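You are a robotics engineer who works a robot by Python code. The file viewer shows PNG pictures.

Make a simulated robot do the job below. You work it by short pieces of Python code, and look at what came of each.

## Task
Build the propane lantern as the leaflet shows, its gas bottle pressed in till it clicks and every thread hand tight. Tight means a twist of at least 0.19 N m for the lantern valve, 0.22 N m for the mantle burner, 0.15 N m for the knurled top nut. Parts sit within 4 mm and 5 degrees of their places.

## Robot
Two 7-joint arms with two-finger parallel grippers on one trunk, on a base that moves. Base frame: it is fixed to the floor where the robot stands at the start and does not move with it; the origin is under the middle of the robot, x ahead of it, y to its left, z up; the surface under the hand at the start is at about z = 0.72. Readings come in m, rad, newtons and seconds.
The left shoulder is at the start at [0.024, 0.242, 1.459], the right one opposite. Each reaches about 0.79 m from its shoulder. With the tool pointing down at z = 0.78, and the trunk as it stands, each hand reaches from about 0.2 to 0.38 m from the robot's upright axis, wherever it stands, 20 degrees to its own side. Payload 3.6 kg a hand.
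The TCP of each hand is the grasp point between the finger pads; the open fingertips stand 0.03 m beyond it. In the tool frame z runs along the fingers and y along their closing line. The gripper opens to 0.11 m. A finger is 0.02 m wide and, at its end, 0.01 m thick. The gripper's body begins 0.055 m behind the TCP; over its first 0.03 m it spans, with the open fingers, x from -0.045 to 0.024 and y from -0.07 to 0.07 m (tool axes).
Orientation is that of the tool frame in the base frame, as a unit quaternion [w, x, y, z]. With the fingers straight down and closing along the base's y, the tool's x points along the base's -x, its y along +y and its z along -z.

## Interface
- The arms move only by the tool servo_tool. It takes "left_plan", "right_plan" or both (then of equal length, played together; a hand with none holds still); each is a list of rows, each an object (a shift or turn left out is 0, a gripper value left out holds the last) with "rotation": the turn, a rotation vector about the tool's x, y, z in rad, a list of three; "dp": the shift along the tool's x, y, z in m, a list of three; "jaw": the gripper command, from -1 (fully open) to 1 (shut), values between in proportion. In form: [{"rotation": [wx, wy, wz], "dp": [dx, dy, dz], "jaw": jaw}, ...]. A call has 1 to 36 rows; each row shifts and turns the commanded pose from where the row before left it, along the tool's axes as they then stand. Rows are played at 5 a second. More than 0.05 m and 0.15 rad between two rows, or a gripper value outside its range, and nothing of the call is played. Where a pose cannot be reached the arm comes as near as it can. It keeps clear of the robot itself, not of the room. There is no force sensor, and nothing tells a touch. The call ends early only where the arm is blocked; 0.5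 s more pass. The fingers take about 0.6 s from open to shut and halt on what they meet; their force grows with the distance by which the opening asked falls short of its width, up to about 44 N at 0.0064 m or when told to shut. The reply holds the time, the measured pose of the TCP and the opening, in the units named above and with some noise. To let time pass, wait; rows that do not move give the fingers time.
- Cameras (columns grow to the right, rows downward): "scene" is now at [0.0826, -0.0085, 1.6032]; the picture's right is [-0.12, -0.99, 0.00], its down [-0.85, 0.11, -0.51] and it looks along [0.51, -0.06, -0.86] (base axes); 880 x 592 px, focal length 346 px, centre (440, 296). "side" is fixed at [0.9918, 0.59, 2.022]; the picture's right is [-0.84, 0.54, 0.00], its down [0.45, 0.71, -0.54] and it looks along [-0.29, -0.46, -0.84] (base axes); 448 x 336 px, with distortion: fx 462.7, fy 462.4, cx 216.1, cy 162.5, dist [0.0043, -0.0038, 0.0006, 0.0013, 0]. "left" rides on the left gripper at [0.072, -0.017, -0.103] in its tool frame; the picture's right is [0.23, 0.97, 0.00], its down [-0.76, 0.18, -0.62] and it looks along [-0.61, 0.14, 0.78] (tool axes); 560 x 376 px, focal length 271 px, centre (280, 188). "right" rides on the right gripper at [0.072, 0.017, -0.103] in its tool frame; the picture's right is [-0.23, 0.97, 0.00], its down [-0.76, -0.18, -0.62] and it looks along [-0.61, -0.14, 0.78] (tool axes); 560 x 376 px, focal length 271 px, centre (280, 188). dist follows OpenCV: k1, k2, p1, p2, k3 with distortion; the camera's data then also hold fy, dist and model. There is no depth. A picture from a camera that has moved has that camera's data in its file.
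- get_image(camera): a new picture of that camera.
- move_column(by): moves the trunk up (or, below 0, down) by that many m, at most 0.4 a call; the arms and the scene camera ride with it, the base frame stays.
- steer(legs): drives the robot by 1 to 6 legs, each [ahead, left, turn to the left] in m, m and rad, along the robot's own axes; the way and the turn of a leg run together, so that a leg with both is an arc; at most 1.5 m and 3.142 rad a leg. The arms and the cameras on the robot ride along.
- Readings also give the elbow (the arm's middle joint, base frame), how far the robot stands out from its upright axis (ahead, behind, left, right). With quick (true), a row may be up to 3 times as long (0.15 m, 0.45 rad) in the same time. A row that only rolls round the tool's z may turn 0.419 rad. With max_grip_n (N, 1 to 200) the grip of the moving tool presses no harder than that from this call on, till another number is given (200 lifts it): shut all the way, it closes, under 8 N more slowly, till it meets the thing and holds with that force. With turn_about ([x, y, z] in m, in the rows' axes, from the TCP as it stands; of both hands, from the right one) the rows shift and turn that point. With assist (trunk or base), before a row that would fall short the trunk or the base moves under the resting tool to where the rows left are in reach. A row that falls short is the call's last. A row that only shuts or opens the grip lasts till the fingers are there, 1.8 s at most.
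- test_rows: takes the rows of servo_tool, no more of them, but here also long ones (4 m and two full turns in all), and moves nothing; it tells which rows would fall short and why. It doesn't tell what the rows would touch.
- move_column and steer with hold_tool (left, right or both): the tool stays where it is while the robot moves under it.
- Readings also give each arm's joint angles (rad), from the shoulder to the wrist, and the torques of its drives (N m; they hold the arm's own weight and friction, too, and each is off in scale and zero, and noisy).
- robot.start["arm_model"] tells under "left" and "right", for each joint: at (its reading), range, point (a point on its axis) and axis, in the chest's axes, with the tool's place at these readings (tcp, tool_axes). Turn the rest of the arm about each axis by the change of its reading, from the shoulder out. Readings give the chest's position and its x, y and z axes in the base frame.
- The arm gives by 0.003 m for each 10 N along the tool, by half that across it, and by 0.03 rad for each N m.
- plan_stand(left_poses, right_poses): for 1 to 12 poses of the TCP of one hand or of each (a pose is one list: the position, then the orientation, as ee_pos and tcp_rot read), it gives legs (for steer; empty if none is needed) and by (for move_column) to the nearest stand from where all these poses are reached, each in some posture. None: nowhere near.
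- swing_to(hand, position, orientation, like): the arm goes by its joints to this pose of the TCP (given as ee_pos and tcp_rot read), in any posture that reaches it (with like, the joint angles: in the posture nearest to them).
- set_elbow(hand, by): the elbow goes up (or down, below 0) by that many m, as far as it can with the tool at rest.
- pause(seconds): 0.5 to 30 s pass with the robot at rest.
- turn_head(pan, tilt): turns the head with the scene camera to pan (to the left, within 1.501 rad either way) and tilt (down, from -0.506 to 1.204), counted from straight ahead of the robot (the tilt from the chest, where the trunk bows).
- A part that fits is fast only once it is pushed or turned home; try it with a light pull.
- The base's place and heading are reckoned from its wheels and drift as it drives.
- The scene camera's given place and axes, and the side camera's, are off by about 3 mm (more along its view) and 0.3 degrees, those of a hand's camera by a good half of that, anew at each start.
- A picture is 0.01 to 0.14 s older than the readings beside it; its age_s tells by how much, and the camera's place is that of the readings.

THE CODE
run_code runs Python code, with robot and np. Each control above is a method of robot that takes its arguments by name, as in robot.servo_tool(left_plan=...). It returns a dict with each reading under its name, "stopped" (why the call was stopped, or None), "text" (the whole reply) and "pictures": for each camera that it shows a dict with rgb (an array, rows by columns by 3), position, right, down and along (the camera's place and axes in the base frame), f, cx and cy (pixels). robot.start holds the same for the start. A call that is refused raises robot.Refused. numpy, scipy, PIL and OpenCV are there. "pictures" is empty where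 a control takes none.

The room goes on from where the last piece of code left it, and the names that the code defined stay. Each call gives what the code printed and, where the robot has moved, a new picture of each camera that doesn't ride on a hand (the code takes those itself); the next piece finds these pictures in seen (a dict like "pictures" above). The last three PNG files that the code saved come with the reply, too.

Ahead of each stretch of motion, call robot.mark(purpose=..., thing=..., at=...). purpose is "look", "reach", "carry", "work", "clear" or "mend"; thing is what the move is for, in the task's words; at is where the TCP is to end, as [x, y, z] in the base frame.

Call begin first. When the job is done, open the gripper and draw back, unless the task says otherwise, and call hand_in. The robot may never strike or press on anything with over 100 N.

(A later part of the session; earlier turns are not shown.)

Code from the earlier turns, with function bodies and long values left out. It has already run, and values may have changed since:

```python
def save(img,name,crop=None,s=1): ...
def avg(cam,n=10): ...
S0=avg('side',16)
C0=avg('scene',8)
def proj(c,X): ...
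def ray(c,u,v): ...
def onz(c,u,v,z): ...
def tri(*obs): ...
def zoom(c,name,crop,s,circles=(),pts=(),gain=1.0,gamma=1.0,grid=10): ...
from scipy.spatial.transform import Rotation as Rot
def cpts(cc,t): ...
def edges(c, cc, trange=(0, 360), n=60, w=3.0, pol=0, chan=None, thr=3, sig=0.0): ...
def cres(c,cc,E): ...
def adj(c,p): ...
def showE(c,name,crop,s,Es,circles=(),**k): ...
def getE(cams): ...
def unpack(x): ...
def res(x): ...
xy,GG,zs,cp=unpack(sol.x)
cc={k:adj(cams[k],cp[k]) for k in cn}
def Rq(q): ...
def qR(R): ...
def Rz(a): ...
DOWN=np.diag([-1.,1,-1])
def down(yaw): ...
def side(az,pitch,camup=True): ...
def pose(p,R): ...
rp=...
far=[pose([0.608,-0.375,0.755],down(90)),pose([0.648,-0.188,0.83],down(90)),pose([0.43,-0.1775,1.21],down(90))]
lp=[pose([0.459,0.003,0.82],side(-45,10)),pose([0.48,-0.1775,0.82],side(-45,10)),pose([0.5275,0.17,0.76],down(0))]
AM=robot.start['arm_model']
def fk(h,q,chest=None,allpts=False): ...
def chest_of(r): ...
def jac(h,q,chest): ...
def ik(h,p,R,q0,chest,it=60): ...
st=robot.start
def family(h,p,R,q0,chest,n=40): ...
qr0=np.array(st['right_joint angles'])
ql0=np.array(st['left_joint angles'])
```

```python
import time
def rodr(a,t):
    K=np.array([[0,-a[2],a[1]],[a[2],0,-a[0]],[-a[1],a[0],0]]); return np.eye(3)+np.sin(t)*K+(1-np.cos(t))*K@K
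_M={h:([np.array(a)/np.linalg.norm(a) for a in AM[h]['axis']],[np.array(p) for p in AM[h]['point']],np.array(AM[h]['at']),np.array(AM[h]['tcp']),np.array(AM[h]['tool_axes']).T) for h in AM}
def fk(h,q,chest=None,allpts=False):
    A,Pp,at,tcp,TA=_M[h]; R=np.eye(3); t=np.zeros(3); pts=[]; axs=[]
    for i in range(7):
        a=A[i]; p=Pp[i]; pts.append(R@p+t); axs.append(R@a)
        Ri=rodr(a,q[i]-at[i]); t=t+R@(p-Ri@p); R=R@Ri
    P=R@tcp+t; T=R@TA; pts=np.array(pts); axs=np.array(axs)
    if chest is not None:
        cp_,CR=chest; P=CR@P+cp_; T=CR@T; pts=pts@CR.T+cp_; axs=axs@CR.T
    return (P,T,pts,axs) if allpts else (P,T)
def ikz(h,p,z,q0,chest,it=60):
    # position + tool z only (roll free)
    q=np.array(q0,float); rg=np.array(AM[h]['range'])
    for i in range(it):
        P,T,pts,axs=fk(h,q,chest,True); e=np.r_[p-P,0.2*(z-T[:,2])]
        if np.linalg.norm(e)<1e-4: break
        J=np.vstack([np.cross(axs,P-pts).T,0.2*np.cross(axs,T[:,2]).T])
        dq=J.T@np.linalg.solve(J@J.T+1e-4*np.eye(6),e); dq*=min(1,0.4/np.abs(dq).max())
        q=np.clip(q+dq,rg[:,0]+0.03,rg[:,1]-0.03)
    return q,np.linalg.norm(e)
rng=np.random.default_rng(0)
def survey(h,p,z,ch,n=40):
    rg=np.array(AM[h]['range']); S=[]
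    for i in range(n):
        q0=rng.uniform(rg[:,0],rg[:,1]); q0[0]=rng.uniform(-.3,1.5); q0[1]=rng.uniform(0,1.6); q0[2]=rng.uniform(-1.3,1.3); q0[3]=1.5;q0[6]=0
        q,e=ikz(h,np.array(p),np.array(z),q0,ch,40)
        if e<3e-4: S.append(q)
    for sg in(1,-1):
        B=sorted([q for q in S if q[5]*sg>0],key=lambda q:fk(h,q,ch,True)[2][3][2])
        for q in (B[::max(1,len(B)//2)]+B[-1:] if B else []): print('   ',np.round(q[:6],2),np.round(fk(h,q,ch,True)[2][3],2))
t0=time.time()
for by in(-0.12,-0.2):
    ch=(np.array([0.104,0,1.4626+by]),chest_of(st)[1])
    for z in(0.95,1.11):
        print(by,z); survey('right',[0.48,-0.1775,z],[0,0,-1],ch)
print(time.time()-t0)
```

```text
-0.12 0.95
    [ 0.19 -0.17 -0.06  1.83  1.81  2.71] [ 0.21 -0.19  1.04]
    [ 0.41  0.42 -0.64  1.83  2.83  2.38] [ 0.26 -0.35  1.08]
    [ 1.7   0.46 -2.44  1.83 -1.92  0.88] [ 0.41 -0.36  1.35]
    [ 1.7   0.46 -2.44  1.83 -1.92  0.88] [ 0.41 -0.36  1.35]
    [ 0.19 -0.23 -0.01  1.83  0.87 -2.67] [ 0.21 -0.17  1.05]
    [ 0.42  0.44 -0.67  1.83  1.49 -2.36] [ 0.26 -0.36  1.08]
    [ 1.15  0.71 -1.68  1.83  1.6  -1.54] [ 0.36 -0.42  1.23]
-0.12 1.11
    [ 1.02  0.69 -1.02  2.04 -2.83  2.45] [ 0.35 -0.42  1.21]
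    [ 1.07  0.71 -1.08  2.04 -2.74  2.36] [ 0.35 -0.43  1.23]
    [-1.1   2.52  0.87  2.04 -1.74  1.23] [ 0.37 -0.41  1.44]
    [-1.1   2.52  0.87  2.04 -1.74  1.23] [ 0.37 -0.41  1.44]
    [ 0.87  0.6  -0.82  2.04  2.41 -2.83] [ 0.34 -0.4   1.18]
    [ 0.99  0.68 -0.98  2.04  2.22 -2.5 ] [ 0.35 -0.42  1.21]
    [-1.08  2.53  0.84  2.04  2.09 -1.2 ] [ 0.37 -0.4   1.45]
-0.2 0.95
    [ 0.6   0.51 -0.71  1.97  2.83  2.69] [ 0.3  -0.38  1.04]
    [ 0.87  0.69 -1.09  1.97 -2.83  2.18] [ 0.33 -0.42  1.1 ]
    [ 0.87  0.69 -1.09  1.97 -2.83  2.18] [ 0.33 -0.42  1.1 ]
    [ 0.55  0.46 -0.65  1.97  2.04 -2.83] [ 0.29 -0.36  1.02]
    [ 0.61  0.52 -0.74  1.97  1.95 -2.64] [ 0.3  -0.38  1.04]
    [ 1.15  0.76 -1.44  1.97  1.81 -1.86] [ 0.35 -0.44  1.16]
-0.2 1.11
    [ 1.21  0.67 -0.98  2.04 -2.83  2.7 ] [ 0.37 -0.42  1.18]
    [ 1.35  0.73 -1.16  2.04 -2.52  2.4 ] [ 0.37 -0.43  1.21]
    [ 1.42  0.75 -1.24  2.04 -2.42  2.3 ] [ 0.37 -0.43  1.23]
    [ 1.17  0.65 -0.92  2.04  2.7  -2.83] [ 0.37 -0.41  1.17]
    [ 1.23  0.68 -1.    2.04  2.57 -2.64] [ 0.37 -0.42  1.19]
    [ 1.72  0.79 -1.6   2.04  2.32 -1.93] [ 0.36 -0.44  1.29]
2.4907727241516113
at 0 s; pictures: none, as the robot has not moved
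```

```python
from scipy.ndimage import gaussian_filter1d
last=robot.start
def meas(h,r=None):
    r=r or last; return np.array(r[h+'_ee_pos']),Rq(r[h+'_tcp_rot'])
cmd={h:(meas(h)[0],DOWN.copy()) for h in('left','right')}
def traj(p0,R0,wps,n=None,v=0.035,w=0.12,blend=1.2,ramp=2.5):
    P=[np.array(p0,float)]; Rs=[R0]; S=[0.]
    for wp in wps:
        p=np.array(wp[0],float); R=wp[1] if len(wp)>1 and wp[1] is not None else Rs[-1]; vv=wp[2] if len(wp)>2 else v
        rv=Rot.from_matrix(Rs[-1].T@R).as_rotvec()
        S.append(S[-1]+max(np.linalg.norm(p-P[-1])/vv,np.linalg.norm(rv)/w,1e-3)); P.append(p); Rs.append(R)
    S=np.array(S); m=400; s=np.linspace(0,S[-1],m)
    Pd=np.stack([np.interp(s,S,np.array(P)[:,k]) for k in range(3)],1)
    from scipy.spatial.transform import Slerp
    Q=Slerp(S,Rot.from_matrix(np.array(Rs)))(np.clip(s,0,S[-1])).as_quat()
    for i in range(1,m):
        if Q[i]@Q[i-1]<0: Q[i]*=-1
    if len(wps)>1 and blend>0:
        sg=min(blend/S[-1]*m,m/8)
        def sm(A):
            B=np.vstack([2*A[0]-A[:0:-1],A,2*A[-1]-A[-2::-1]]); return gaussian_filter1d(B,sg,axis=0)[m-1:2*m-1]
        Pd=sm(Pd); Q=sm(Q)
    if n is None: n=max(1,int(np.ceil(S[-1]+min(ramp,S[-1]))))
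    t=np.arange(n)+0.5; rr=min(ramp,n/2); vel=np.minimum(1,np.minimum(t,n-t)/rr); u=np.cumsum(vel)/vel.sum()*(m-1)
    out=[]
    for x in u:
        p=np.array([np.interp(x,np.arange(m),Pd[:,k]) for k in range(3)]); q=np.array([np.interp(x,np.arange(m),Q[:,k]) for k in range(4)])
        out.append((p,Rot.from_quat(q).as_matrix()))
    return out
def rows(p0,R0,T,jaw=None):
    out=[]; p,R=p0,R0
    for i,(p1,R1) in enumerate(T):
        r={'dp':[float(x) for x in R.T@(p1-p)],'rotation':[float(x) for x in Rot.from_matrix(R.T@R1).as_rotvec()]}
        j=jaw.get(i) if isinstance(jaw,dict) else jaw
        if j is not None: r['jaw']=float(j)
        out.append(r); p,R=p1,R1
    return out
def J(width): return float(np.clip(1-2*width/0.11,-1,1))
def report(r,hs=('left','right')):
    print('t',r['time'],'stopped',r['stopped'])
    for h in hs:
        p,R=meas(h,r)
        print(' ',h,p,'err mm',np.round((p-cmd[h][0])*1e3,1),'rot deg',np.round(np.degrees(Rot.from_matrix(R@cmd[h][1].T).as_rotvec()),2),'w',r[h+'_gripper_width'])
        print('    q',r[h+'_joint angles'],'tq',r[h+'_joint torques'],'el',r[h+'_elbow'])
log=[]
def play(left=None,right=None,lj=None,rj=None,quiet=False,**kw):
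    global last
    a={}
    if left is not None: a['left_plan']=rows(*cmd['left'],left,lj)
    if right is not None: a['right_plan']=rows(*cmd['right'],right,rj)
    r=robot.servo_tool(**a,**kw); last=r; log.append({k:v for k,v in r.items() if k!='pictures'})
    for h,T in(('left',left),('right',right)):
        if T is not None: cmd[h]=(T[-1][0].copy(),T[-1][1].copy())
    if not quiet or r['stopped']: report(r,[h for h,T in(('left',left),('right',right)) if T is not None])
    return r
def go(h,wps,jaw=None,n=None,v=0.035,w=0.12,blend=1.2,ramp=2.5,**kw):
    T=traj(*cmd[h],wps,n,v,w,blend,ramp)
    return play(**{h:T,h[0]+'j':jaw},**kw)
def test(h,wps,**k):
    T=traj(*cmd[h],wps,**k); r=robot.test_rows(**{h+'_plan':rows(*cmd[h],T)}); print(len(T),r['text']); return r
def sim(h,q,ch,wps):
    p,R=fk(h,q,ch)
    for wp in wps:
        worst=0
        for p1,R1 in traj(p,R,[wp]):
            q,e=ik(h,p1,R1,q,ch,30); worst=max(worst,e)
        p,R=np.array(wp[0],float),wp[1]
        print('  ',np.round(p,3),'err',round(worst,4),np.round(q,2),np.round(fk(h,q,ch,True)[2][3],2))
    return q
ch=(np.array([0.124,0,1.4626-0.23]),chest_of(st)[1])
for p in([0.459,0.003,0.96],[0.48,-0.1775,1.11],[0.44,-0.2,1.22],[0.625,-0.334,0.75],[0.318,-0.179,0.75],[0.3816,-0.3373,0.785]):
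    print(p); survey('right',p,[0,0,-1],ch,50)
```

```text
[0.459, 0.003, 0.96]
    [ 0.86  0.11 -1.07  1.86  2.78  2.83] [ 0.39 -0.25  1.03]
    [ 1.1   0.21 -1.33  1.86 -2.83  2.29] [ 0.42 -0.28  1.09]
    [ 1.72  0.16 -1.97  1.86 -1.94  1.39] [ 0.45 -0.26  1.26]
    [ 0.86  0.11 -1.07  1.86  2.17 -2.83] [ 0.39 -0.25  1.03]
    [ 1.09  0.2  -1.32  1.86  1.98 -2.31] [ 0.42 -0.28  1.09]
    [ 1.81  0.11 -2.07  1.86  2.03 -1.25] [ 0.45 -0.25  1.29]
[0.48, -0.1775, 1.11]
    [ 1.28  0.68 -0.95  2.1  -2.82  2.82] [ 0.39 -0.42  1.17]
    [ 1.35  0.72 -1.05  2.1  -2.61  2.61] [ 0.39 -0.43  1.19]
    [-0.81  2.47  0.92  2.1  -1.52  1.42] [ 0.35 -0.42  1.39]
    [-0.81  2.47  0.92  2.1  -1.52  1.42] [ 0.35 -0.42  1.39]
    [ 1.28  0.68 -0.96  2.1   2.82 -2.81] [ 0.39 -0.42  1.17]
    [ 1.4   0.74 -1.11  2.1   2.61 -2.5 ] [ 0.39 -0.43  1.2 ]
    [-1.12  2.36  1.3   2.1   2.4  -1.76] [ 0.36 -0.44  1.32]
[0.44, -0.2, 1.22]
    [ 1.67  0.78 -1.02  2.1  -2.44  2.83] [ 0.38 -0.44  1.27]
    [ 1.7   0.79 -1.05  2.1  -2.37  2.76] [ 0.38 -0.45  1.27]
    [-0.3   2.54  0.68  2.1  -1.13  1.5 ] [ 0.25 -0.4   1.48]
    [-0.3   2.54  0.68  2.1  -1.13  1.5 ] [ 0.25 -0.4   1.48]
    [ 2.28  0.86 -1.75  2.1   2.82 -2.04] [ 0.32 -0.46  1.37]
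    [-0.81  2.29  1.33  2.1   2.81 -1.99] [ 0.31 -0.46  1.38]
    [-0.65  2.32  1.14  2.1   2.8  -1.85] [ 0.3  -0.45  1.4 ]
[0.625, -0.334, 0.75]
    [0.63 0.1  0.18 0.87 2.55 1.8 ] [ 0.35 -0.28  0.99]
    [ 0.71 -0.09  0.65  0.87  2.15  1.73] [ 0.36 -0.23  1.  ]
    [ 1.27  0.52 -2.16  0.87 -1.53  0.97] [ 0.41 -0.38  1.13]
    [ 1.27  0.52 -2.16  0.87 -1.53  0.97] [ 0.41 -0.38  1.13]
    [ 0.62  0.13  0.1   0.87  0.61 -1.8 ] [ 0.34 -0.29  0.99]
    [ 0.74  0.46 -0.75  0.87  1.27 -1.59] [ 0.35 -0.36  1.03]
    [ 1.38  0.42 -2.54  0.87  2.48 -0.81] [ 0.42 -0.35  1.15]
[0.318, -0.179, 0.75]
    [-0.45 -0.05 -0.18  2.13  2.31  2.07] [ 0.03 -0.22  0.94]
    [-0.47 -0.19 -0.1   2.13  2.25  2.04] [ 0.03 -0.18  0.94]
    [-0.48 -0.37  0.02  2.13  2.18  1.96] [ 0.03 -0.13  0.96]
    [-0.39  0.16 -0.33  2.13  0.73 -2.09] [ 0.05 -0.28  0.93]
    [-0.47 -0.37  0.02  2.13  0.32 -1.96] [ 0.03 -0.13  0.96]
    [ 1.21  0.6  -2.36  2.13  0.97 -1.19] [ 0.39 -0.4   1.11]
    [ 1.21  0.6  -2.36  2.13  0.97 -1.19] [ 0.39 -0.4   1.11]
[0.3816, -0.3373, 0.785]
    [-0.17 -0.04  0.36  2.05  2.26  2.39] [ 0.12 -0.24  0.92]
    [ 0.02 -0.37  0.66  2.05  2.    2.29] [ 0.17 -0.14  0.93]
    [ 1.51 -0.37  2.48  2.05  1.95  0.96] [ 0.44 -0.14  1.18]
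    [ 1.51 -0.37  2.48  2.05  1.95  0.96] [ 0.44 -0.14  1.18]
    [-0.11 -0.18  0.46  2.05  0.79 -2.38] [ 0.13 -0.2   0.92]
    [-0.24  0.71 -0.17  2.05  1.26 -1.95] [ 0.11 -0.44  0.99]
    [ 1.54 -0.32  2.54  2.05 -0.69 -0.9 ] [ 0.44 -0.16  1.19]
    [ 1.54 -0.32  2.54  2.05 -0.69 -0.9 ] [ 0.44 -0.16  1.19]
at 0 s; pictures: none, as the robot has not moved
```

```python
def survey2(h,p,z,ch,n=70):
    rg=np.array(AM[h]['range']); S=[]
    for i in range(n):
        q0=rng.uniform(rg[:,0],rg[:,1]); q0[0]=rng.uniform(-.3,2); q0[1]=rng.uniform(0,1.); q0[2]=rng.uniform(-2.2,.3); q0[3]=1.5;q0[6]=0
        q,e=ikz(h,np.array(p),np.array(z),q0,ch,40)
        if e<3e-4 and q[1]<1.5: S.append(q)
    out=''
    for nm,f in(('A q6<0',lambda q:q[5]<0 and q[4]>-0.5),('B q5<0',lambda q:q[5]>0 and q[4]<0),('C now',lambda q:q[5]>0 and q[4]>0)):
        B=[q for q in S if f(q)]
        if B:
            mg=[np.minimum(q-rg[:,0],rg[:,1]-q)[:6].min() for q in B]; ez=[fk(h,q,ch,True)[2][3][2] for q in B]; i=np.argmax(mg)
            out+=' | %s m%.2f ez %.2f-%.2f best %.2f'%(nm,mg[i],min(ez),max(ez),ez[i])
    return out
for bx,by in((0.12,-0.2),(0.13,-0.18)):
    ch=(np.array([bx+0.004,0,1.4626+by]),chest_of(st)[1]); print(bx,by)
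    for p in([0.459,0.003,0.93],[0.48,-0.1775,0.95],[0.48,-0.1775,1.11],[0.43,-0.18,1.19],[0.48,-0.23,1.19],[0.625,-0.334,0.75],[0.648,-0.188,0.82],[0.318,-0.179,0.75],[0.3816,-0.3373,0.785]):
        print(p,survey2('right',p,[0,0,-1],ch))
```

```text
0.12 -0.2
[0.459, 0.003, 0.93]  | A q6<0 m0.63 ez 1.01-1.36 best 1.13 | B q5<0 m0.54 ez 1.10-1.24 best 1.24 | C now m0.17 ez 1.02-1.03 best 1.02
[0.48, -0.1775, 0.95]  | A q6<0 m0.47 ez 1.02-1.35 best 1.15 | B q5<0 m0.47 ez 1.10-1.28 best 1.23 | C now m0.03 ez 1.02-1.03 best 1.03
[0.48, -0.1775, 1.11]  | A q6<0 m0.39 ez 1.17-1.47 best 1.33 | B q5<0 m0.39 ez 1.18-1.42 best 1.22
[0.43, -0.18, 1.19]  | A q6<0 m0.27 ez 1.27-1.51 best 1.40 | B q5<0 m0.28 ez 1.24-1.50 best 1.27
[0.48, -0.23, 1.19]  | A q6<0 m0.29 ez 1.26-1.48 best 1.40 | B q5<0 m0.45 ez 1.24-1.48 best 1.30
[0.625, -0.334, 0.75]  | A q6<0 m0.65 ez 1.03-1.14 best 1.04 | B q5<0 m0.65 ez 1.05-1.14 best 1.09 | C now m0.27 ez 1.03-1.07 best 1.03
[0.648, -0.188, 0.82]  | A q6<0 m0.74 ez 1.04-1.20 best 1.11 | B q5<0 m0.72 ez 1.07-1.20 best 1.15 | C now m0.32 ez 1.03-1.06 best 1.03
[0.318, -0.179, 0.75]  | A q6<0 m0.49 ez 0.96-1.15 best 1.04 | B q5<0 m0.03 ez 1.15-1.15 best 1.15 | C now m0.32 ez 0.96-0.99 best 0.96
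[0.3816, -0.3373, 0.785]  | A q6<0 m0.55 ez 0.95-1.21 best 1.16 | B q5<0 m0.35 ez 1.08-1.20 best 1.18 | C now m0.41 ez 0.95-0.97 best 0.95
0.13 -0.18
[0.459, 0.003, 0.93]  | A q6<0 m0.63 ez 1.01-1.29 best 1.14 | B q5<0 m0.58 ez 1.11-1.32 best 1.21 | C now m0.23 ez 1.01-1.04 best 1.03
[0.48, -0.1775, 0.95]  | A q6<0 m0.46 ez 1.07-1.31 best 1.13 | B q5<0 m0.46 ez 1.12-1.36 best 1.23 | C now m0.10 ez 1.03-1.04 best 1.03
[0.48, -0.1775, 1.11]  | A q6<0 m0.35 ez 1.17-1.48 best 1.39 | B q5<0 m0.35 ez 1.18-1.40 best 1.25
[0.43, -0.18, 1.19]  | A q6<0 m0.22 ez 1.27-1.46 best 1.46 | B q5<0 m0.22 ez 1.24-1.53 best 1.26
[0.48, -0.23, 1.19]  | A q6<0 m0.35 ez 1.26-1.49 best 1.43 | B q5<0 m0.38 ez 1.24-1.49 best 1.29
[0.625, -0.334, 0.75]  | A q6<0 m0.61 ez 1.05-1.15 best 1.07 | B q5<0 m0.61 ez 1.07-1.15 best 1.11 | C now m0.27 ez 1.05-1.05 best 1.05
[0.648, -0.188, 0.82]  | A q6<0 m0.74 ez 1.05-1.21 best 1.13 | B q5<0 m0.74 ez 1.08-1.21 best 1.15 | C now m0.21 ez 1.05-1.07 best 1.05
[0.318, -0.179, 0.75]  | A q6<0 m0.55 ez 0.99-1.15 best 1.07 | C now m0.28 ez 0.99-1.01 best 0.99
[0.3816, -0.3373, 0.785]  | A q6<0 m0.59 ez 0.97-1.19 best 1.16 | B q5<0 m0.31 ez 1.09-1.22 best 1.19 | C now m0.36 ez 0.97-0.99 best 0.97
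at 0 s; pictures: none, as the robot has not moved
```

```python
robot.mark(purpose='reach',thing='gas bottle',at=[0.459,0.003,0.85])
r=robot.steer(legs=[[0.12,0,0]]); last=r
print(r['text'])
for h in cmd: cmd[h]=(meas(h)[0],cmd[h][1])
L1=avg('left',6); R1=avg('right',6)
circ=[GG[n] for n in GG]
zoom(L1,'c.png',(0,0,560,260),2.5,circ,gamma=0.8,grid=20)
zoom(R1,'a.png',(0,0,560,260),2.5,circ,gamma=0.8,grid=20)
```

```text
time: 2.6
left_ee_pos: [0.4659, 0.0259, 0.9712]
left_tcp_rot: [0.0, 0.001, 1.0, 0.0]
left_gripper_width: 0.1101
left_joint angles: [0.49, 0.143, -1.073, 1.426, 1.087, -1.885, 1.602]
left_joint torques: [9.85, -2.91, 3.83, 5.8, 0.09, 0.11, 0.05]
left_elbow: [0.3016, 0.2603, 1.1867]
right_ee_pos: [0.4995, -0.2827, 0.9758]
right_tcp_rot: [-0.001, 0.0, 1.0, 0.0]
right_gripper_width: 0.1103
right_joint angles: [0.15, -0.04, 0.175, 1.567, 2.363, 2.096, 2.25]
right_joint torques: [9.68, 0.38, -0.58, 5.61, 0.09, -0.13, 0.08]
right_elbow: [0.2142, -0.2351, 1.1528]
trunk travel left (down, up): [-0.572, 0.191]
robot x, y, heading: [0.1188, 0.0015, -0.001]
stands out: [0.439, 0.276, 0.333, 0.353]
chest position: [0.1224, 0.0006, 1.4637]
chest axes: [[0.9999, -0.0006, -0.0101], [0.0006, 1.0, 0.0001], [0.0101, -0.0001, 0.9999]]
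head pan, tilt: [-0.124, 1.033]
at 3 s; pictures: scene, side, c.png, a.png
```

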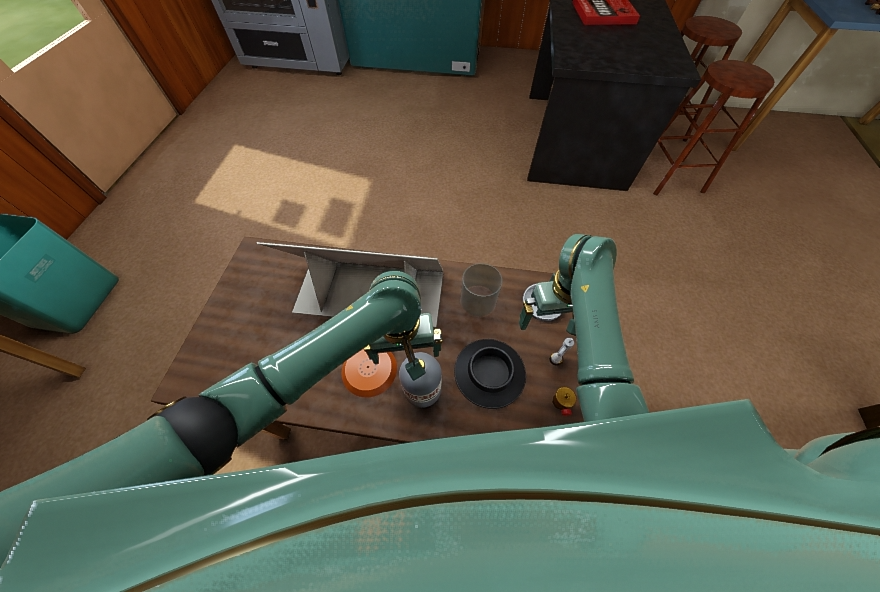

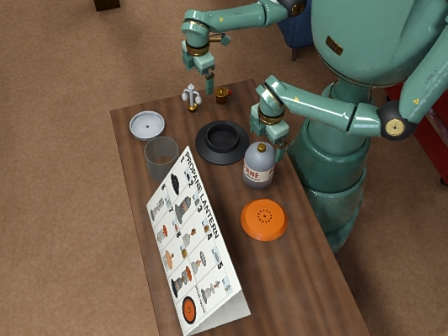

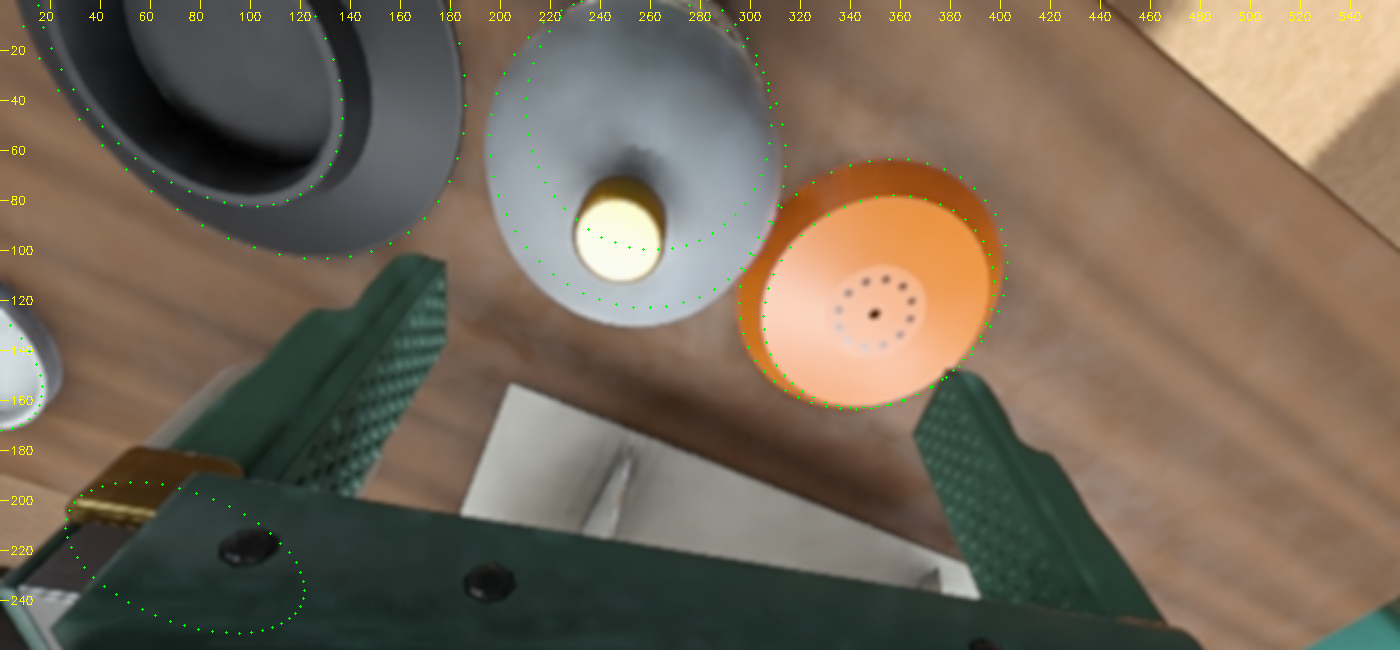

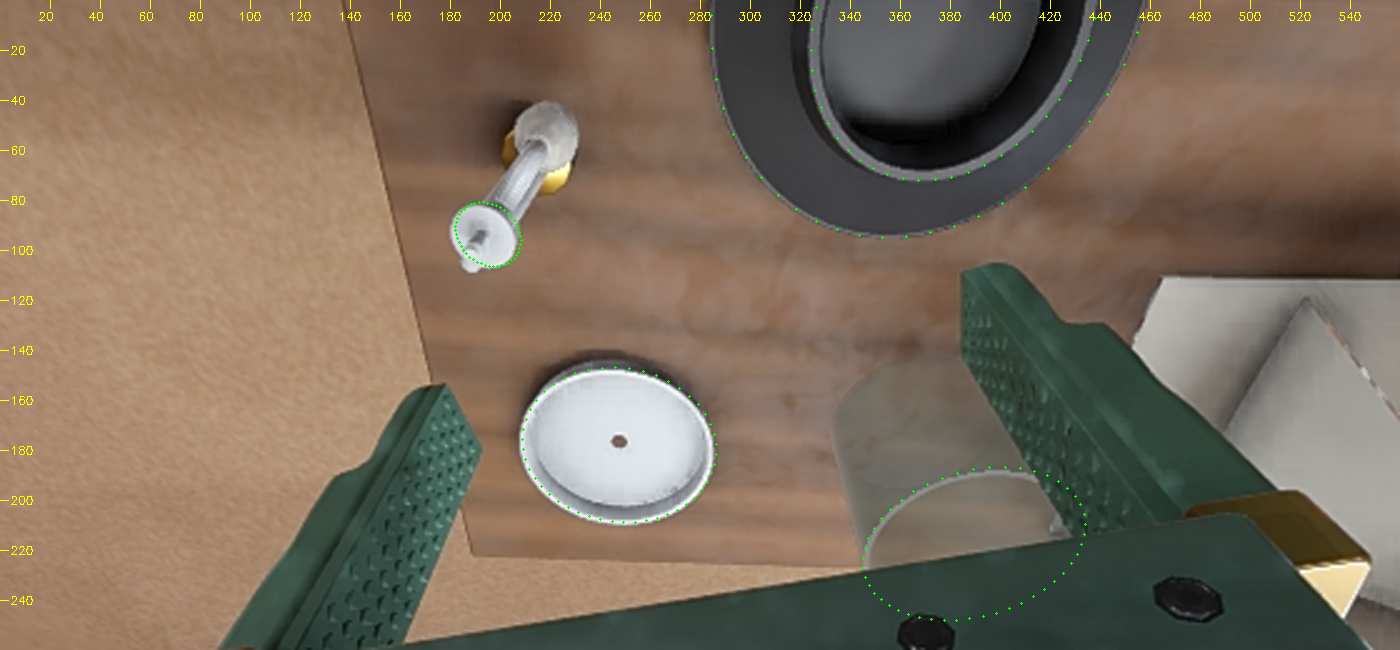

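```python
C1=avg('scene',6)
ch1=chest_of(last); ch2=(ch1[0]-[0,0,0.2],ch1[1])
for az,pt in((-70,25),(-75,20)):
    print(az)
    q=sim('left',np.array(last['left_joint angles']),ch1,[([0.46,0.17,0.94],side(az,pt,False))])
    q,e=ik('left',np.array([0.46,0.17,0.94]),side(az,pt,False),q,ch2,100); print(q,e)
    q=sim('left',q,ch2,[([0.46,-0.08,0.84],side(-78,10,False)),([0.479,-0.172,0.825],side(-78,10,False))])
test('left',[([0.46,0.17,0.94],side(-75,20,False))])
# right: family A over the bottle
for yaw in(0,-30,-60,-90,30,60,90):
    q,e=ik('right',np.array([0.459,0.003,0.96]),down(yaw),[1.09,0.2,-1.32,1.86,1.98,-2.31,0],ch2,200); print(yaw,q,e,fk('right',q,ch2,True)[2][3])
```

```text
-70
   [0.46 0.17 0.94] err 0.0 [ 0.75  0.75 -1.94  1.27  0.39  0.69  0.07] [0.3  0.44 1.27]
[ 1.2915  1.1647 -2.1185  2.0413  0.4253  0.2595  0.3919] 4.817863426360381e-06
   [ 0.46 -0.08  0.84] err 0.0 [ 0.72  0.38 -1.71  1.4   0.47  0.39  0.08] [0.34 0.33 1.03]
   [ 0.479 -0.172  0.825] err 0.0 [ 0.74  0.05 -1.74  1.03  0.47  0.44  0.13] [0.35 0.23 1.02]
-75
   [0.46 0.17 0.94] err 0.0 [ 0.81  0.67 -2.09  1.12  0.35  0.95  0.  ] [0.32 0.42 1.27]
[ 1.3557  1.1104 -2.2276  1.9489  0.3718  0.4929  0.3085] 3.1736466339210883e-06
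   [ 0.46 -0.08  0.84] err 0.0 [ 0.77  0.37 -1.78  1.4   0.62  0.42 -0.04] [0.35 0.33 1.04]
   [ 0.479 -0.172  0.825] err 0.0 [ 0.78  0.04 -1.82  1.03  0.62  0.47  0.03] [0.35 0.23 1.03]
17 every row is in reach
0 [ 1.2549  0.2345 -1.579   1.8185  1.8564 -1.9062  2.1987] 5.717248997374665e-07 [ 0.4357 -0.2854  1.1603]
-30 [ 1.3069  0.2327 -1.6344  1.8186  1.8593 -1.8339  2.7038] 3.324733471485934e-06 [ 0.4401 -0.2849  1.1742]
-60 [ 0.7304  0.0865 -1.0178  1.8189  2.0165 -2.8423 -2.6957] 6.903174623477457e-06 [ 0.3599 -0.2434  1.0347]
-90 [ 0.7304  0.0864 -1.0178  1.819   2.0166 -2.8423 -2.1719] 5.598226756037187e-06 [ 0.3599 -0.2434  1.0347]
30 [ 1.2021  0.2334 -1.5229  1.8183  1.8549 -1.9804  1.6943] 1.227743877058987e-06 [ 0.4306 -0.2851  1.1465]
60 [ 1.1482  0.2292 -1.4655  1.8182  1.8551 -2.0576  1.191 ] 2.2907029342982854e-06 [ 0.425  -0.2839  1.1325]
90 [ 1.0917  0.2216 -1.4054  1.8182  1.8572 -2.1407  0.69  ] 5.278962036752234e-07 [ 0.4184 -0.2818  1.1181]
at 3 s; pictures: scene, side
```

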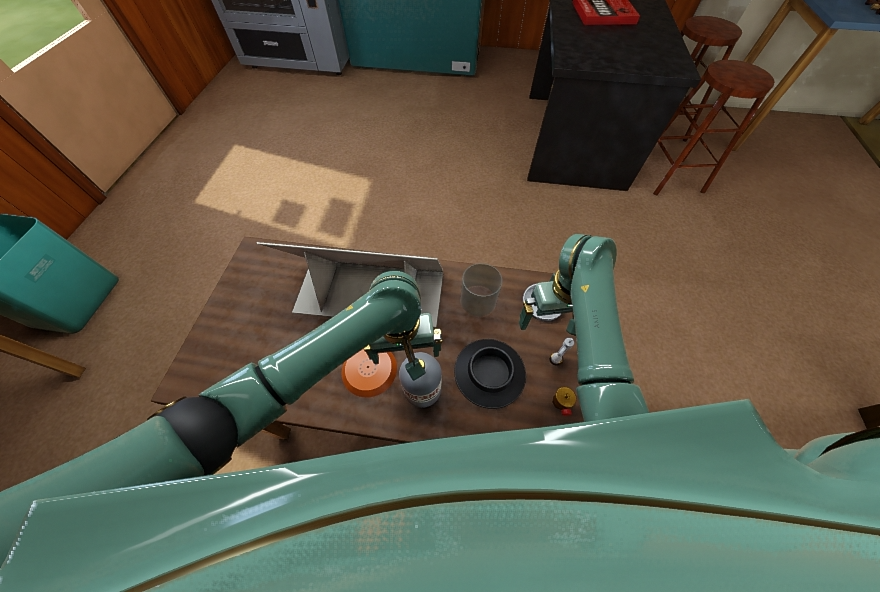

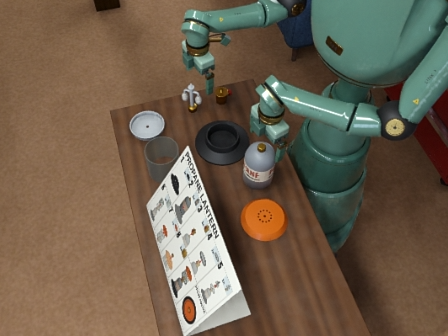

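```python
robot.mark(purpose='reach',thing='gas bottle (to steady it in the foot)',at=[0.46,0.17,0.94])
go('left',[([0.46,0.17,0.94],side(-75,20,False))])
qa=np.array(last['right_joint angles']); ch1=chest_of(last)
qb,e=ik('right',np.array([0.455,-0.005,1.165]),down(20),[1.15,0.23,-1.45,1.82,1.855,-2.1,1.85],ch1,200); print(qb,e)
pa=fk('right',qa,ch1)[0]; pb=fk('right',qb,ch1)[0]
for s in np.linspace(0,1,11):
    P,T,pts,_=fk('right',qa+(qb-qa)*s,ch1,True); d=(pb-pa)/np.linalg.norm(pb-pa); dev=np.linalg.norm((P-pa)-d*np.clip((P-pa)@d,0,np.linalg.norm(pb-pa)))
    print(round(s,1),P,T[:,2],round(dev,3))
```

```text
t 7.0 stopped None
  left [0.4622 0.1721 0.9393] err mm [ 2.2  2.1 -0.7] rot deg [-0.04  0.04 -0.06] w 0.1101
    q [0.784, 0.667, -2.053, 1.089, 0.307, 0.962, 0.026] tq [9.43, 4.33, 3.97, 1.18, 0.32, 0.9, 0.01] el [0.3165, 0.4144, 1.2631]
[ 1.1504  0.2529 -1.4542  1.8647  1.8792 -2.0852  1.922 ] 2.924734757073391e-06
0.0 [ 0.5003 -0.2838  0.9729] [-0.0002 -0.0003 -0.9999] 0.0
0.1 [ 0.6078 -0.3     1.0472] [ 0.4048 -0.3031 -0.8627] 0.131
0.2 [ 0.6977 -0.2713  1.164 ] [ 0.7875 -0.3739 -0.4897] 0.259
0.3 [ 0.74   -0.1948  1.2953] [ 0.9819 -0.1884 -0.0137] 0.346
0.4 [ 0.7212 -0.0855  1.404 ] [0.9061 0.1816 0.382 ] 0.367
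0.5 [0.6501 0.0284 1.4588] [0.5936 0.5965 0.5401] 0.354
0.6 [0.554  0.1163 1.4472] [0.174  0.9012 0.3967] 0.323
0.7 [0.4671 0.1554 1.3799] [-0.1863  0.9824  0.0087] 0.268
0.8 [0.417  0.1389 1.2872] [-0.3536  0.8083 -0.4706] 0.193
0.9 [0.4152 0.0775 1.2058] [-0.2771  0.4384 -0.8549] 0.1
1.0 [ 0.455 -0.005  1.165] [-0.     -0.     -0.9999] 0.0
at 7 s; pictures: scene, side
```

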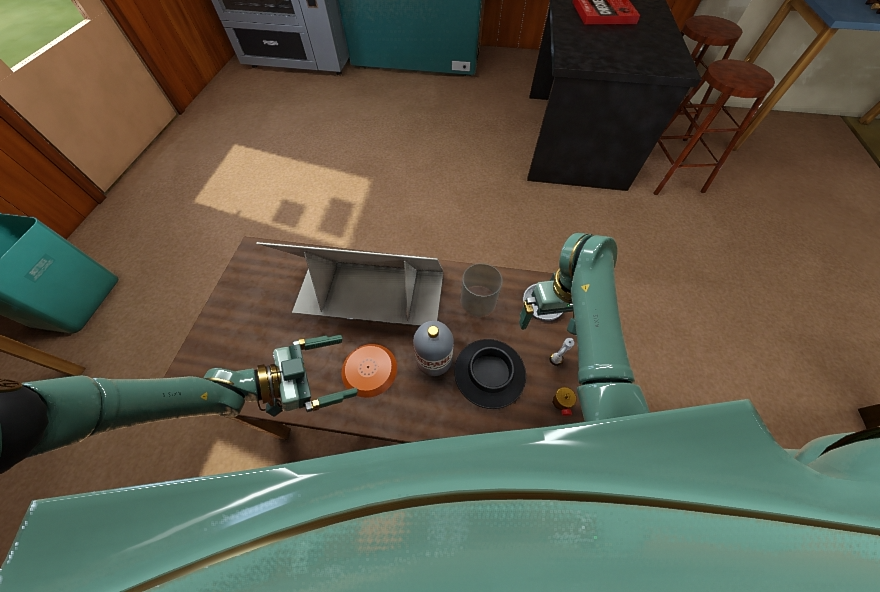

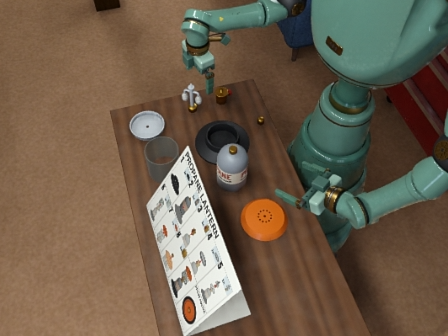

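```python
print(last['text'])
C2=avg('scene',6); S2=avg('side',6); R2=avg('right',6); L2=avg('left',6)
Cc=adj(C2,cp['C']); Sc=adj(S2,cp['S'])
circ=[GG[n] for n in GG]
zoom(Cc,'a.png',(330,250,600,430),5,circ,gamma=0.8)
zoom(Sc,'b.png',(120,75,300,245),6,circ,gamma=0.8)
zoom(L2,'c.png',(0,0,560,260),2.5,circ,gamma=0.8,grid=20)
# planned clearance of the hand to the old bottle place
T=traj(np.array([0.4659,0.0259,0.9712]),DOWN,[([0.46,0.17,0.94],side(-75,20,False))])
hp=np.array([[x,y,z] for x in(-.01,.01) for y in(-.065,.065) for z in(0.03,)]+[[x,y,-.055] for x in(-.045,.024) for y in(-.07,.07)]+[[0.09,-0.017,-0.09]])
print([round((hp@R.T+p)[:,2].min(),3) for p,R in T])
```

```text
time: 7.0
left_ee_pos: [0.4622, 0.1721, 0.9393]
left_tcp_rot: [0.455, 0.499, 0.65, -0.35]
left_gripper_width: 0.1101
left_joint angles: [0.784, 0.667, -2.053, 1.089, 0.307, 0.962, 0.026]
left_joint torques: [9.43, 4.33, 3.97, 1.18, 0.32, 0.9, 0.01]
left_elbow: [0.3165, 0.4144, 1.2631]
right_ee_pos: [0.5, -0.2834, 0.9772]
right_tcp_rot: [-0.001, 0.0, 1.0, 0.0]
right_gripper_width: 0.1103
right_joint angles: [0.15, -0.038, 0.173, 1.574, 2.358, 2.108, 2.244]
right_joint torques: [9.92, 0.57, -0.73, 5.46, 0.02, -0.01, 0.05]
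right_elbow: [0.2134, -0.2324, 1.152]
left joints allow a turn about the tool's z of: [3.491, -3.142]
trunk travel left (down, up): [-0.572, 0.191]
robot x, y, heading: [0.1186, 0.0015, -0.001]
stands out: [0.44, 0.276, 0.487, 0.353]
chest position: [0.124, -0.0002, 1.4621]
chest axes: [[0.9999, -0.0006, -0.0111], [0.0006, 1.0, -0.0001], [0.0111, 0.0001, 0.9999]]
head pan, tilt: [-0.124, 1.033]
[np.float64(0.94), np.float64(0.936), np.float64(0.931), np.float64(0.926), np.float64(0.921), np.float64(0.918), np.float64(0.915), np.float64(0.913), np.float64(0.912), np.float64(0.911), np.float64(0.911), np.float64(0.912), np.float64(0.913), np.float64(0.908), np.float64(0.895), np.float64(0.888), np.float64(0.886)]
at 7 s; pictures: a.png, b.png, c.png
```

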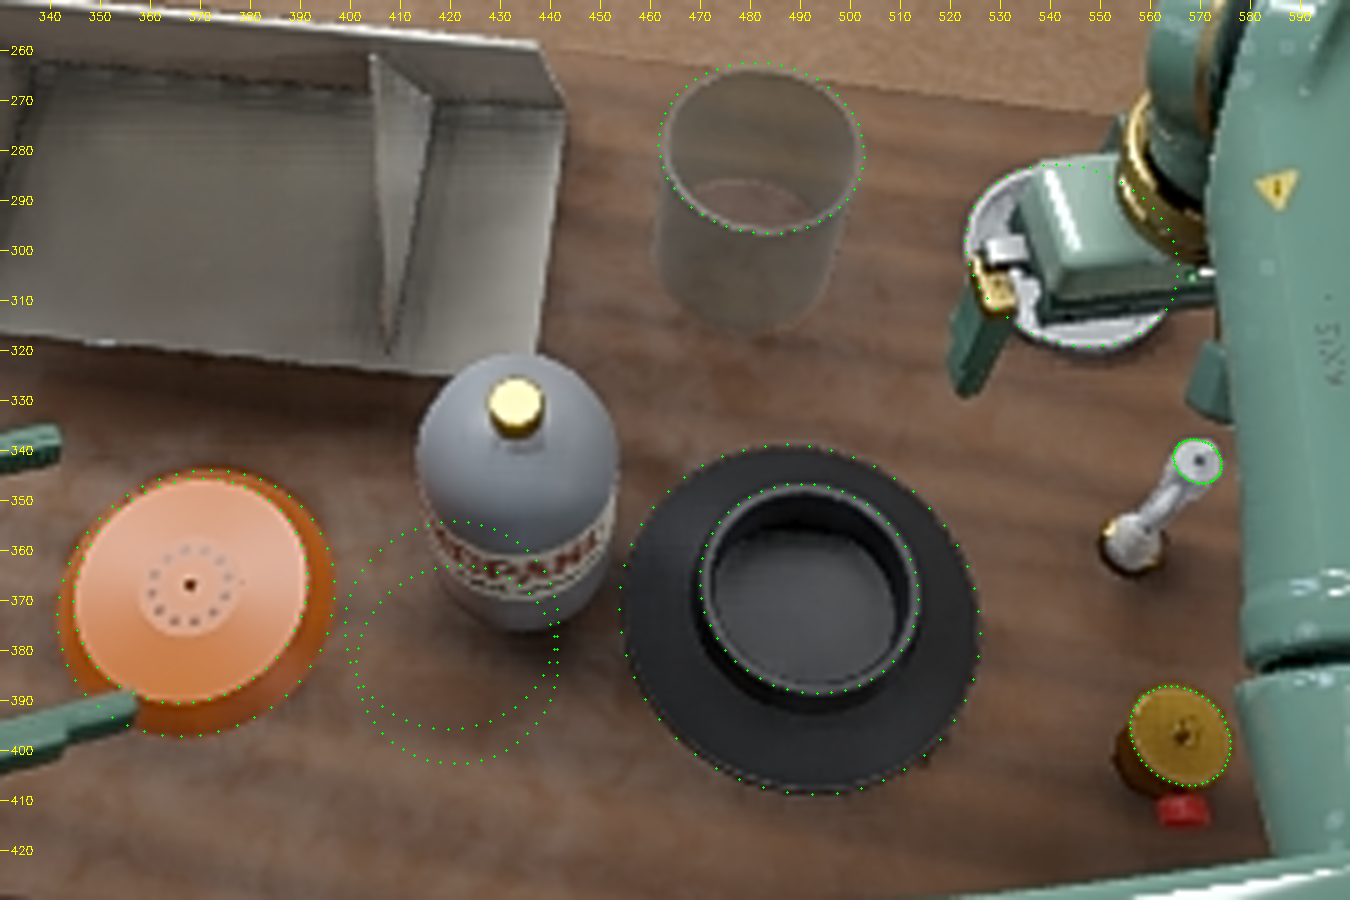

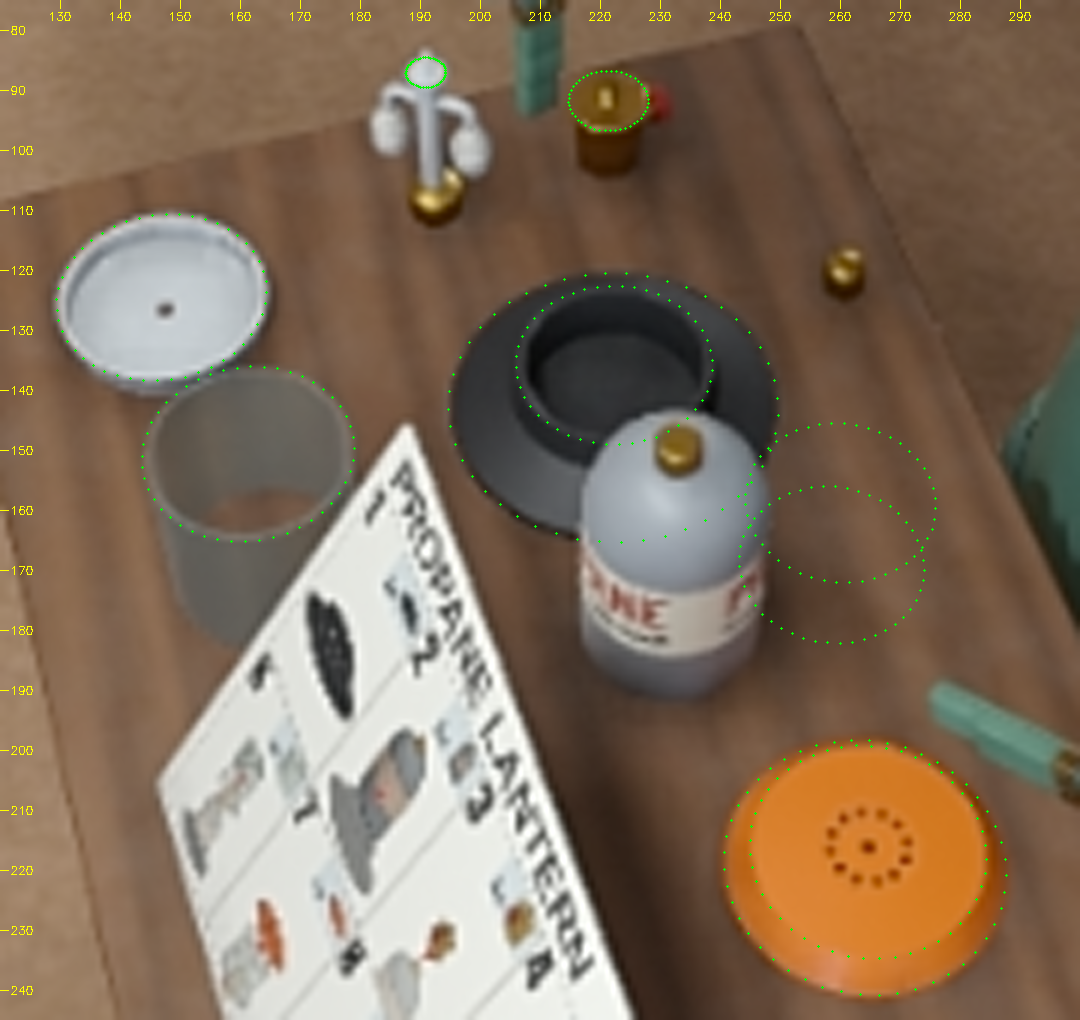

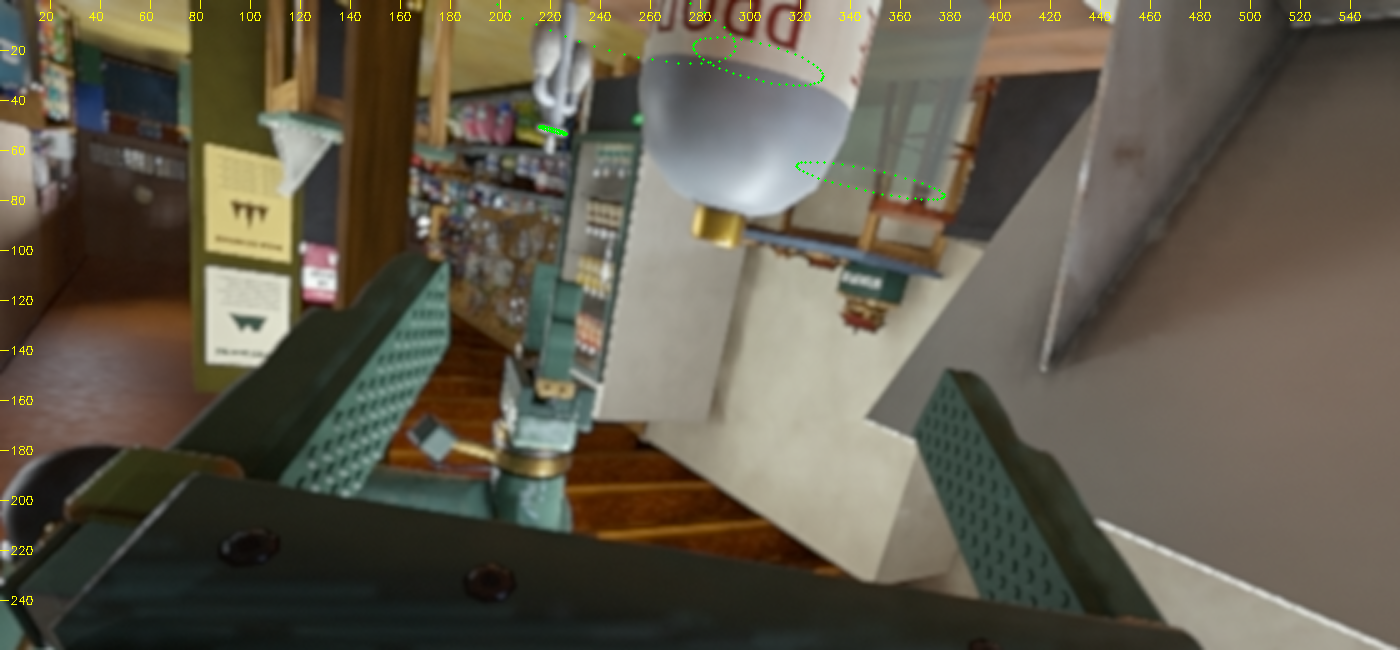

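```python
Lc=L2
print('neck top',tri((Cc,433.3,330.3),(Sc,233.2,149.2),(Lc,286.8,97.5)))
zoom(Lc,'c.png',(240,0,360,110),8,gamma=0.8)
best=None
def cost(x,show=False):
    qm=np.r_[x[:5],-0.35,x[5]]; L=0; pen=0
    for a,b in((qa,qm),(qm,qb)):
        pa=fk('right',a,ch1)[0]; pb=fk('right',b,ch1)[0]; d=(pb-pa)/np.linalg.norm(pb-pa); prev=pa
        for s in np.linspace(0,1,11):
            P,T,pts,_=fk('right',a+(b-a)*s,ch1,True); dev=np.linalg.norm((P-pa)-d*np.clip((P-pa)@d,0,np.linalg.norm(pb-pa)))
            L+=np.linalg.norm(P-prev); prev=P
            pen+=max(0,dev-0.15)+max(0,min(pa[2],pb[2])-0.02-P[2])
            if P[1]>-0.2: pen+=max(0,1.15-P[2])
            if show: print(round(s,1),P,T[:,2],round(dev,3))
    return L+5*pen+0.05*(np.linalg.norm(qm-qa)+np.linalg.norm(qm-qb))
qb,e=ik('right',np.array([0.535,-0.035,1.17]),down(20),[1.15,0.23,-1.45,1.6,1.855,-2.1,1.85],ch1,200); print(qb,e)
from scipy.optimize import minimize
o=minimize(cost,[0.3,0.1,-0.7,1.6,2.1,2.1],method='Powell',bounds=[(-0.3,1.5),(-0.1,0.8),(-1.8,0.3),(1,2.1),(1.2,2.6),(1.2,2.5)]); print(o.x,o.fun); cost(o.x,True)
```

```text
neck top (array([ 0.5355, -0.036 ,  0.901 ]), [array([-0.51, -0.09]), array([-0.09, -0.53]), array([ 0.34, -0.74])])
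[ 1.1585  0.2847 -1.3453  1.633   1.8758 -2.0804  1.6347] 2.801010936380936e-07
[ 0.14    0.1056 -0.5581  1.6936  2.1     1.9185] 1.4026826687590592
0.0 [ 0.5003 -0.2838  0.9729] [-0.0002 -0.0003 -0.9999] 0.0
0.1 [ 0.5337 -0.3031  0.9838] [ 0.1625 -0.1965 -0.9669] 0.04
0.2 [ 0.571  -0.3112  1.0056] [ 0.3542 -0.3355 -0.8729] 0.082
0.3 [ 0.6082 -0.3053  1.0359] [ 0.5537 -0.4015 -0.7295] 0.12
0.4 [ 0.6408 -0.2841  1.0717] [ 0.738  -0.3872 -0.5525] 0.15
0.5 [ 0.6647 -0.2481  1.1097] [ 0.885  -0.2948 -0.3601] 0.167
0.6 [ 0.6764 -0.1996  1.1462] [ 0.9759 -0.1349 -0.1713] 0.167
0.7 [ 0.6732 -0.1422  1.1779] [ 0.9972  0.0738 -0.0035] 0.149
0.8 [ 0.6541 -0.0805  1.2021] [0.9428 0.3075 0.1285] 0.114
0.9 [ 0.6194 -0.0198  1.2169] [0.8143 0.5394 0.2141] 0.063
1.0 [0.5709 0.0347 1.2211] [0.6212 0.7434 0.2478] 0.0
0.0 [0.5709 0.0347 1.2211] [0.6212 0.7434 0.2478] 0.0
0.1 [0.5467 0.0739 1.2463] [0.4142 0.8727 0.2583] 0.052
0.2 [0.5179 0.1036 1.2579] [0.1976 0.9594 0.201 ] 0.094
0.3 [0.4895 0.1224 1.2566] [-0.0052  0.9967  0.0811] 0.125
0.4 [0.4659 0.1295 1.2445] [-0.1731  0.9809 -0.0888] 0.143
0.5 [0.4507 0.1248 1.2252] [-0.2897  0.912  -0.2904] 0.15
0.6 [0.4464 0.1089 1.2028] [-0.3448  0.7935 -0.5013] 0.146
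0.7 [0.4538 0.0829 1.1819] [-0.3358  0.6323 -0.6981] 0.129
0.8 [0.4724 0.0488 1.1671] [-0.2671  0.4381 -0.8583] 0.098
0.9 [0.5004 0.0086 1.1622] [-0.1498  0.2229 -0.9632] 0.054
1.0 [ 0.535 -0.035  1.17 ] [ 0.     -0.     -0.9999] 0.0
at 7 s; pictures: c.png
```

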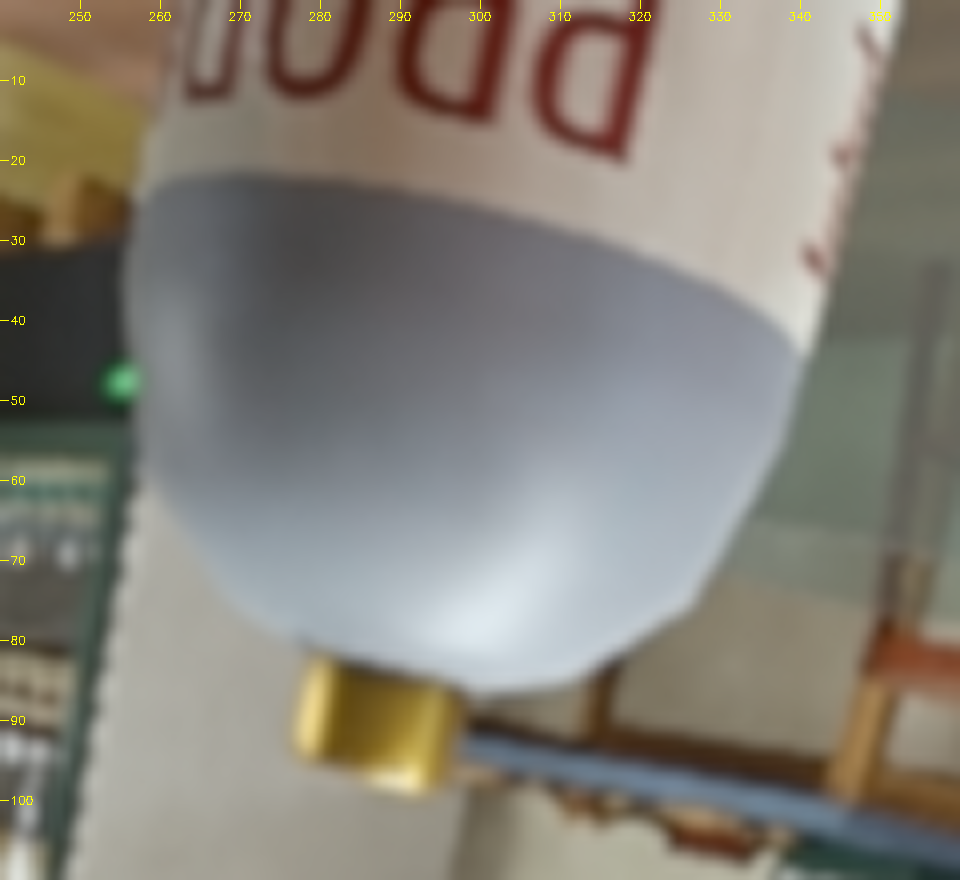

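```python
qm=np.r_[o.x[:5],-0.4,o.x[5]]; Pm,Tm=fk('right',qm,ch1)
robot.mark(purpose='reach',thing='gas bottle',at=[0.5355,-0.036,0.855])
try:
    r=robot.swing_to(hand='right',position=[float(v) for v in Pm],orientation=qR(Rot.from_matrix(Tm).as_matrix()),like=[float(v) for v in qm]); last=r
    print(r['time'],r['stopped'],r['right_ee_pos'],r['right_joint angles'])
    if r['right_joint angles'][5]<0 and not r['stopped']:
        r=robot.swing_to(hand='right',position=[0.535,-0.035,1.17],orientation=qR(down(20)),like=[float(v) for v in qb]); last=r
        cmd['right']=(np.array([0.535,-0.035,1.17]),down(20))
        print(r['text'])
except robot.Refused as e: print('refused',e)
```

```text
11.1 None [0.5637, 0.0404, 1.2226] [0.138, 0.108, -0.56, 1.684, 2.136, -0.4, 1.878]
time: 13.5
left_ee_pos: [0.46, 0.1719, 0.9389]
left_tcp_rot: [0.455, 0.498, 0.649, -0.351]
left_gripper_width: 0.1101
left_joint angles: [0.782, 0.667, -2.051, 1.091, 0.309, 0.96, 0.026]
left_joint torques: [9.97, 5.03, 3.82, 1.44, 0.34, 0.83, 0.03]
left_elbow: [0.3165, 0.4144, 1.2631]
right_ee_pos: [0.5345, -0.0347, 1.1695]
right_tcp_rot: [-0.001, -0.176, 0.984, -0.001]
right_gripper_width: 0.1103
right_joint angles: [1.168, 0.29, -1.37, 1.628, 1.868, -2.049, 1.614]
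right_joint torques: [16.86, -1.53, 6.85, 1.78, 0.12, -0.09, 0.09]
right_elbow: [0.427, -0.3044, 1.3394]
trunk travel left (down, up): [-0.572, 0.191]
robot x, y, heading: [0.1186, 0.0015, -0.001]
stands out: [0.473, 0.276, 0.487, 0.367]
chest position: [0.124, -0.0, 1.4623]
chest axes: [[0.9999, -0.0006, -0.0111], [0.0006, 1.0, -0.0002], [0.0111, 0.0002, 0.9999]]
head pan, tilt: [-0.124, 1.033]
at 14 s; pictures: scene, side
```

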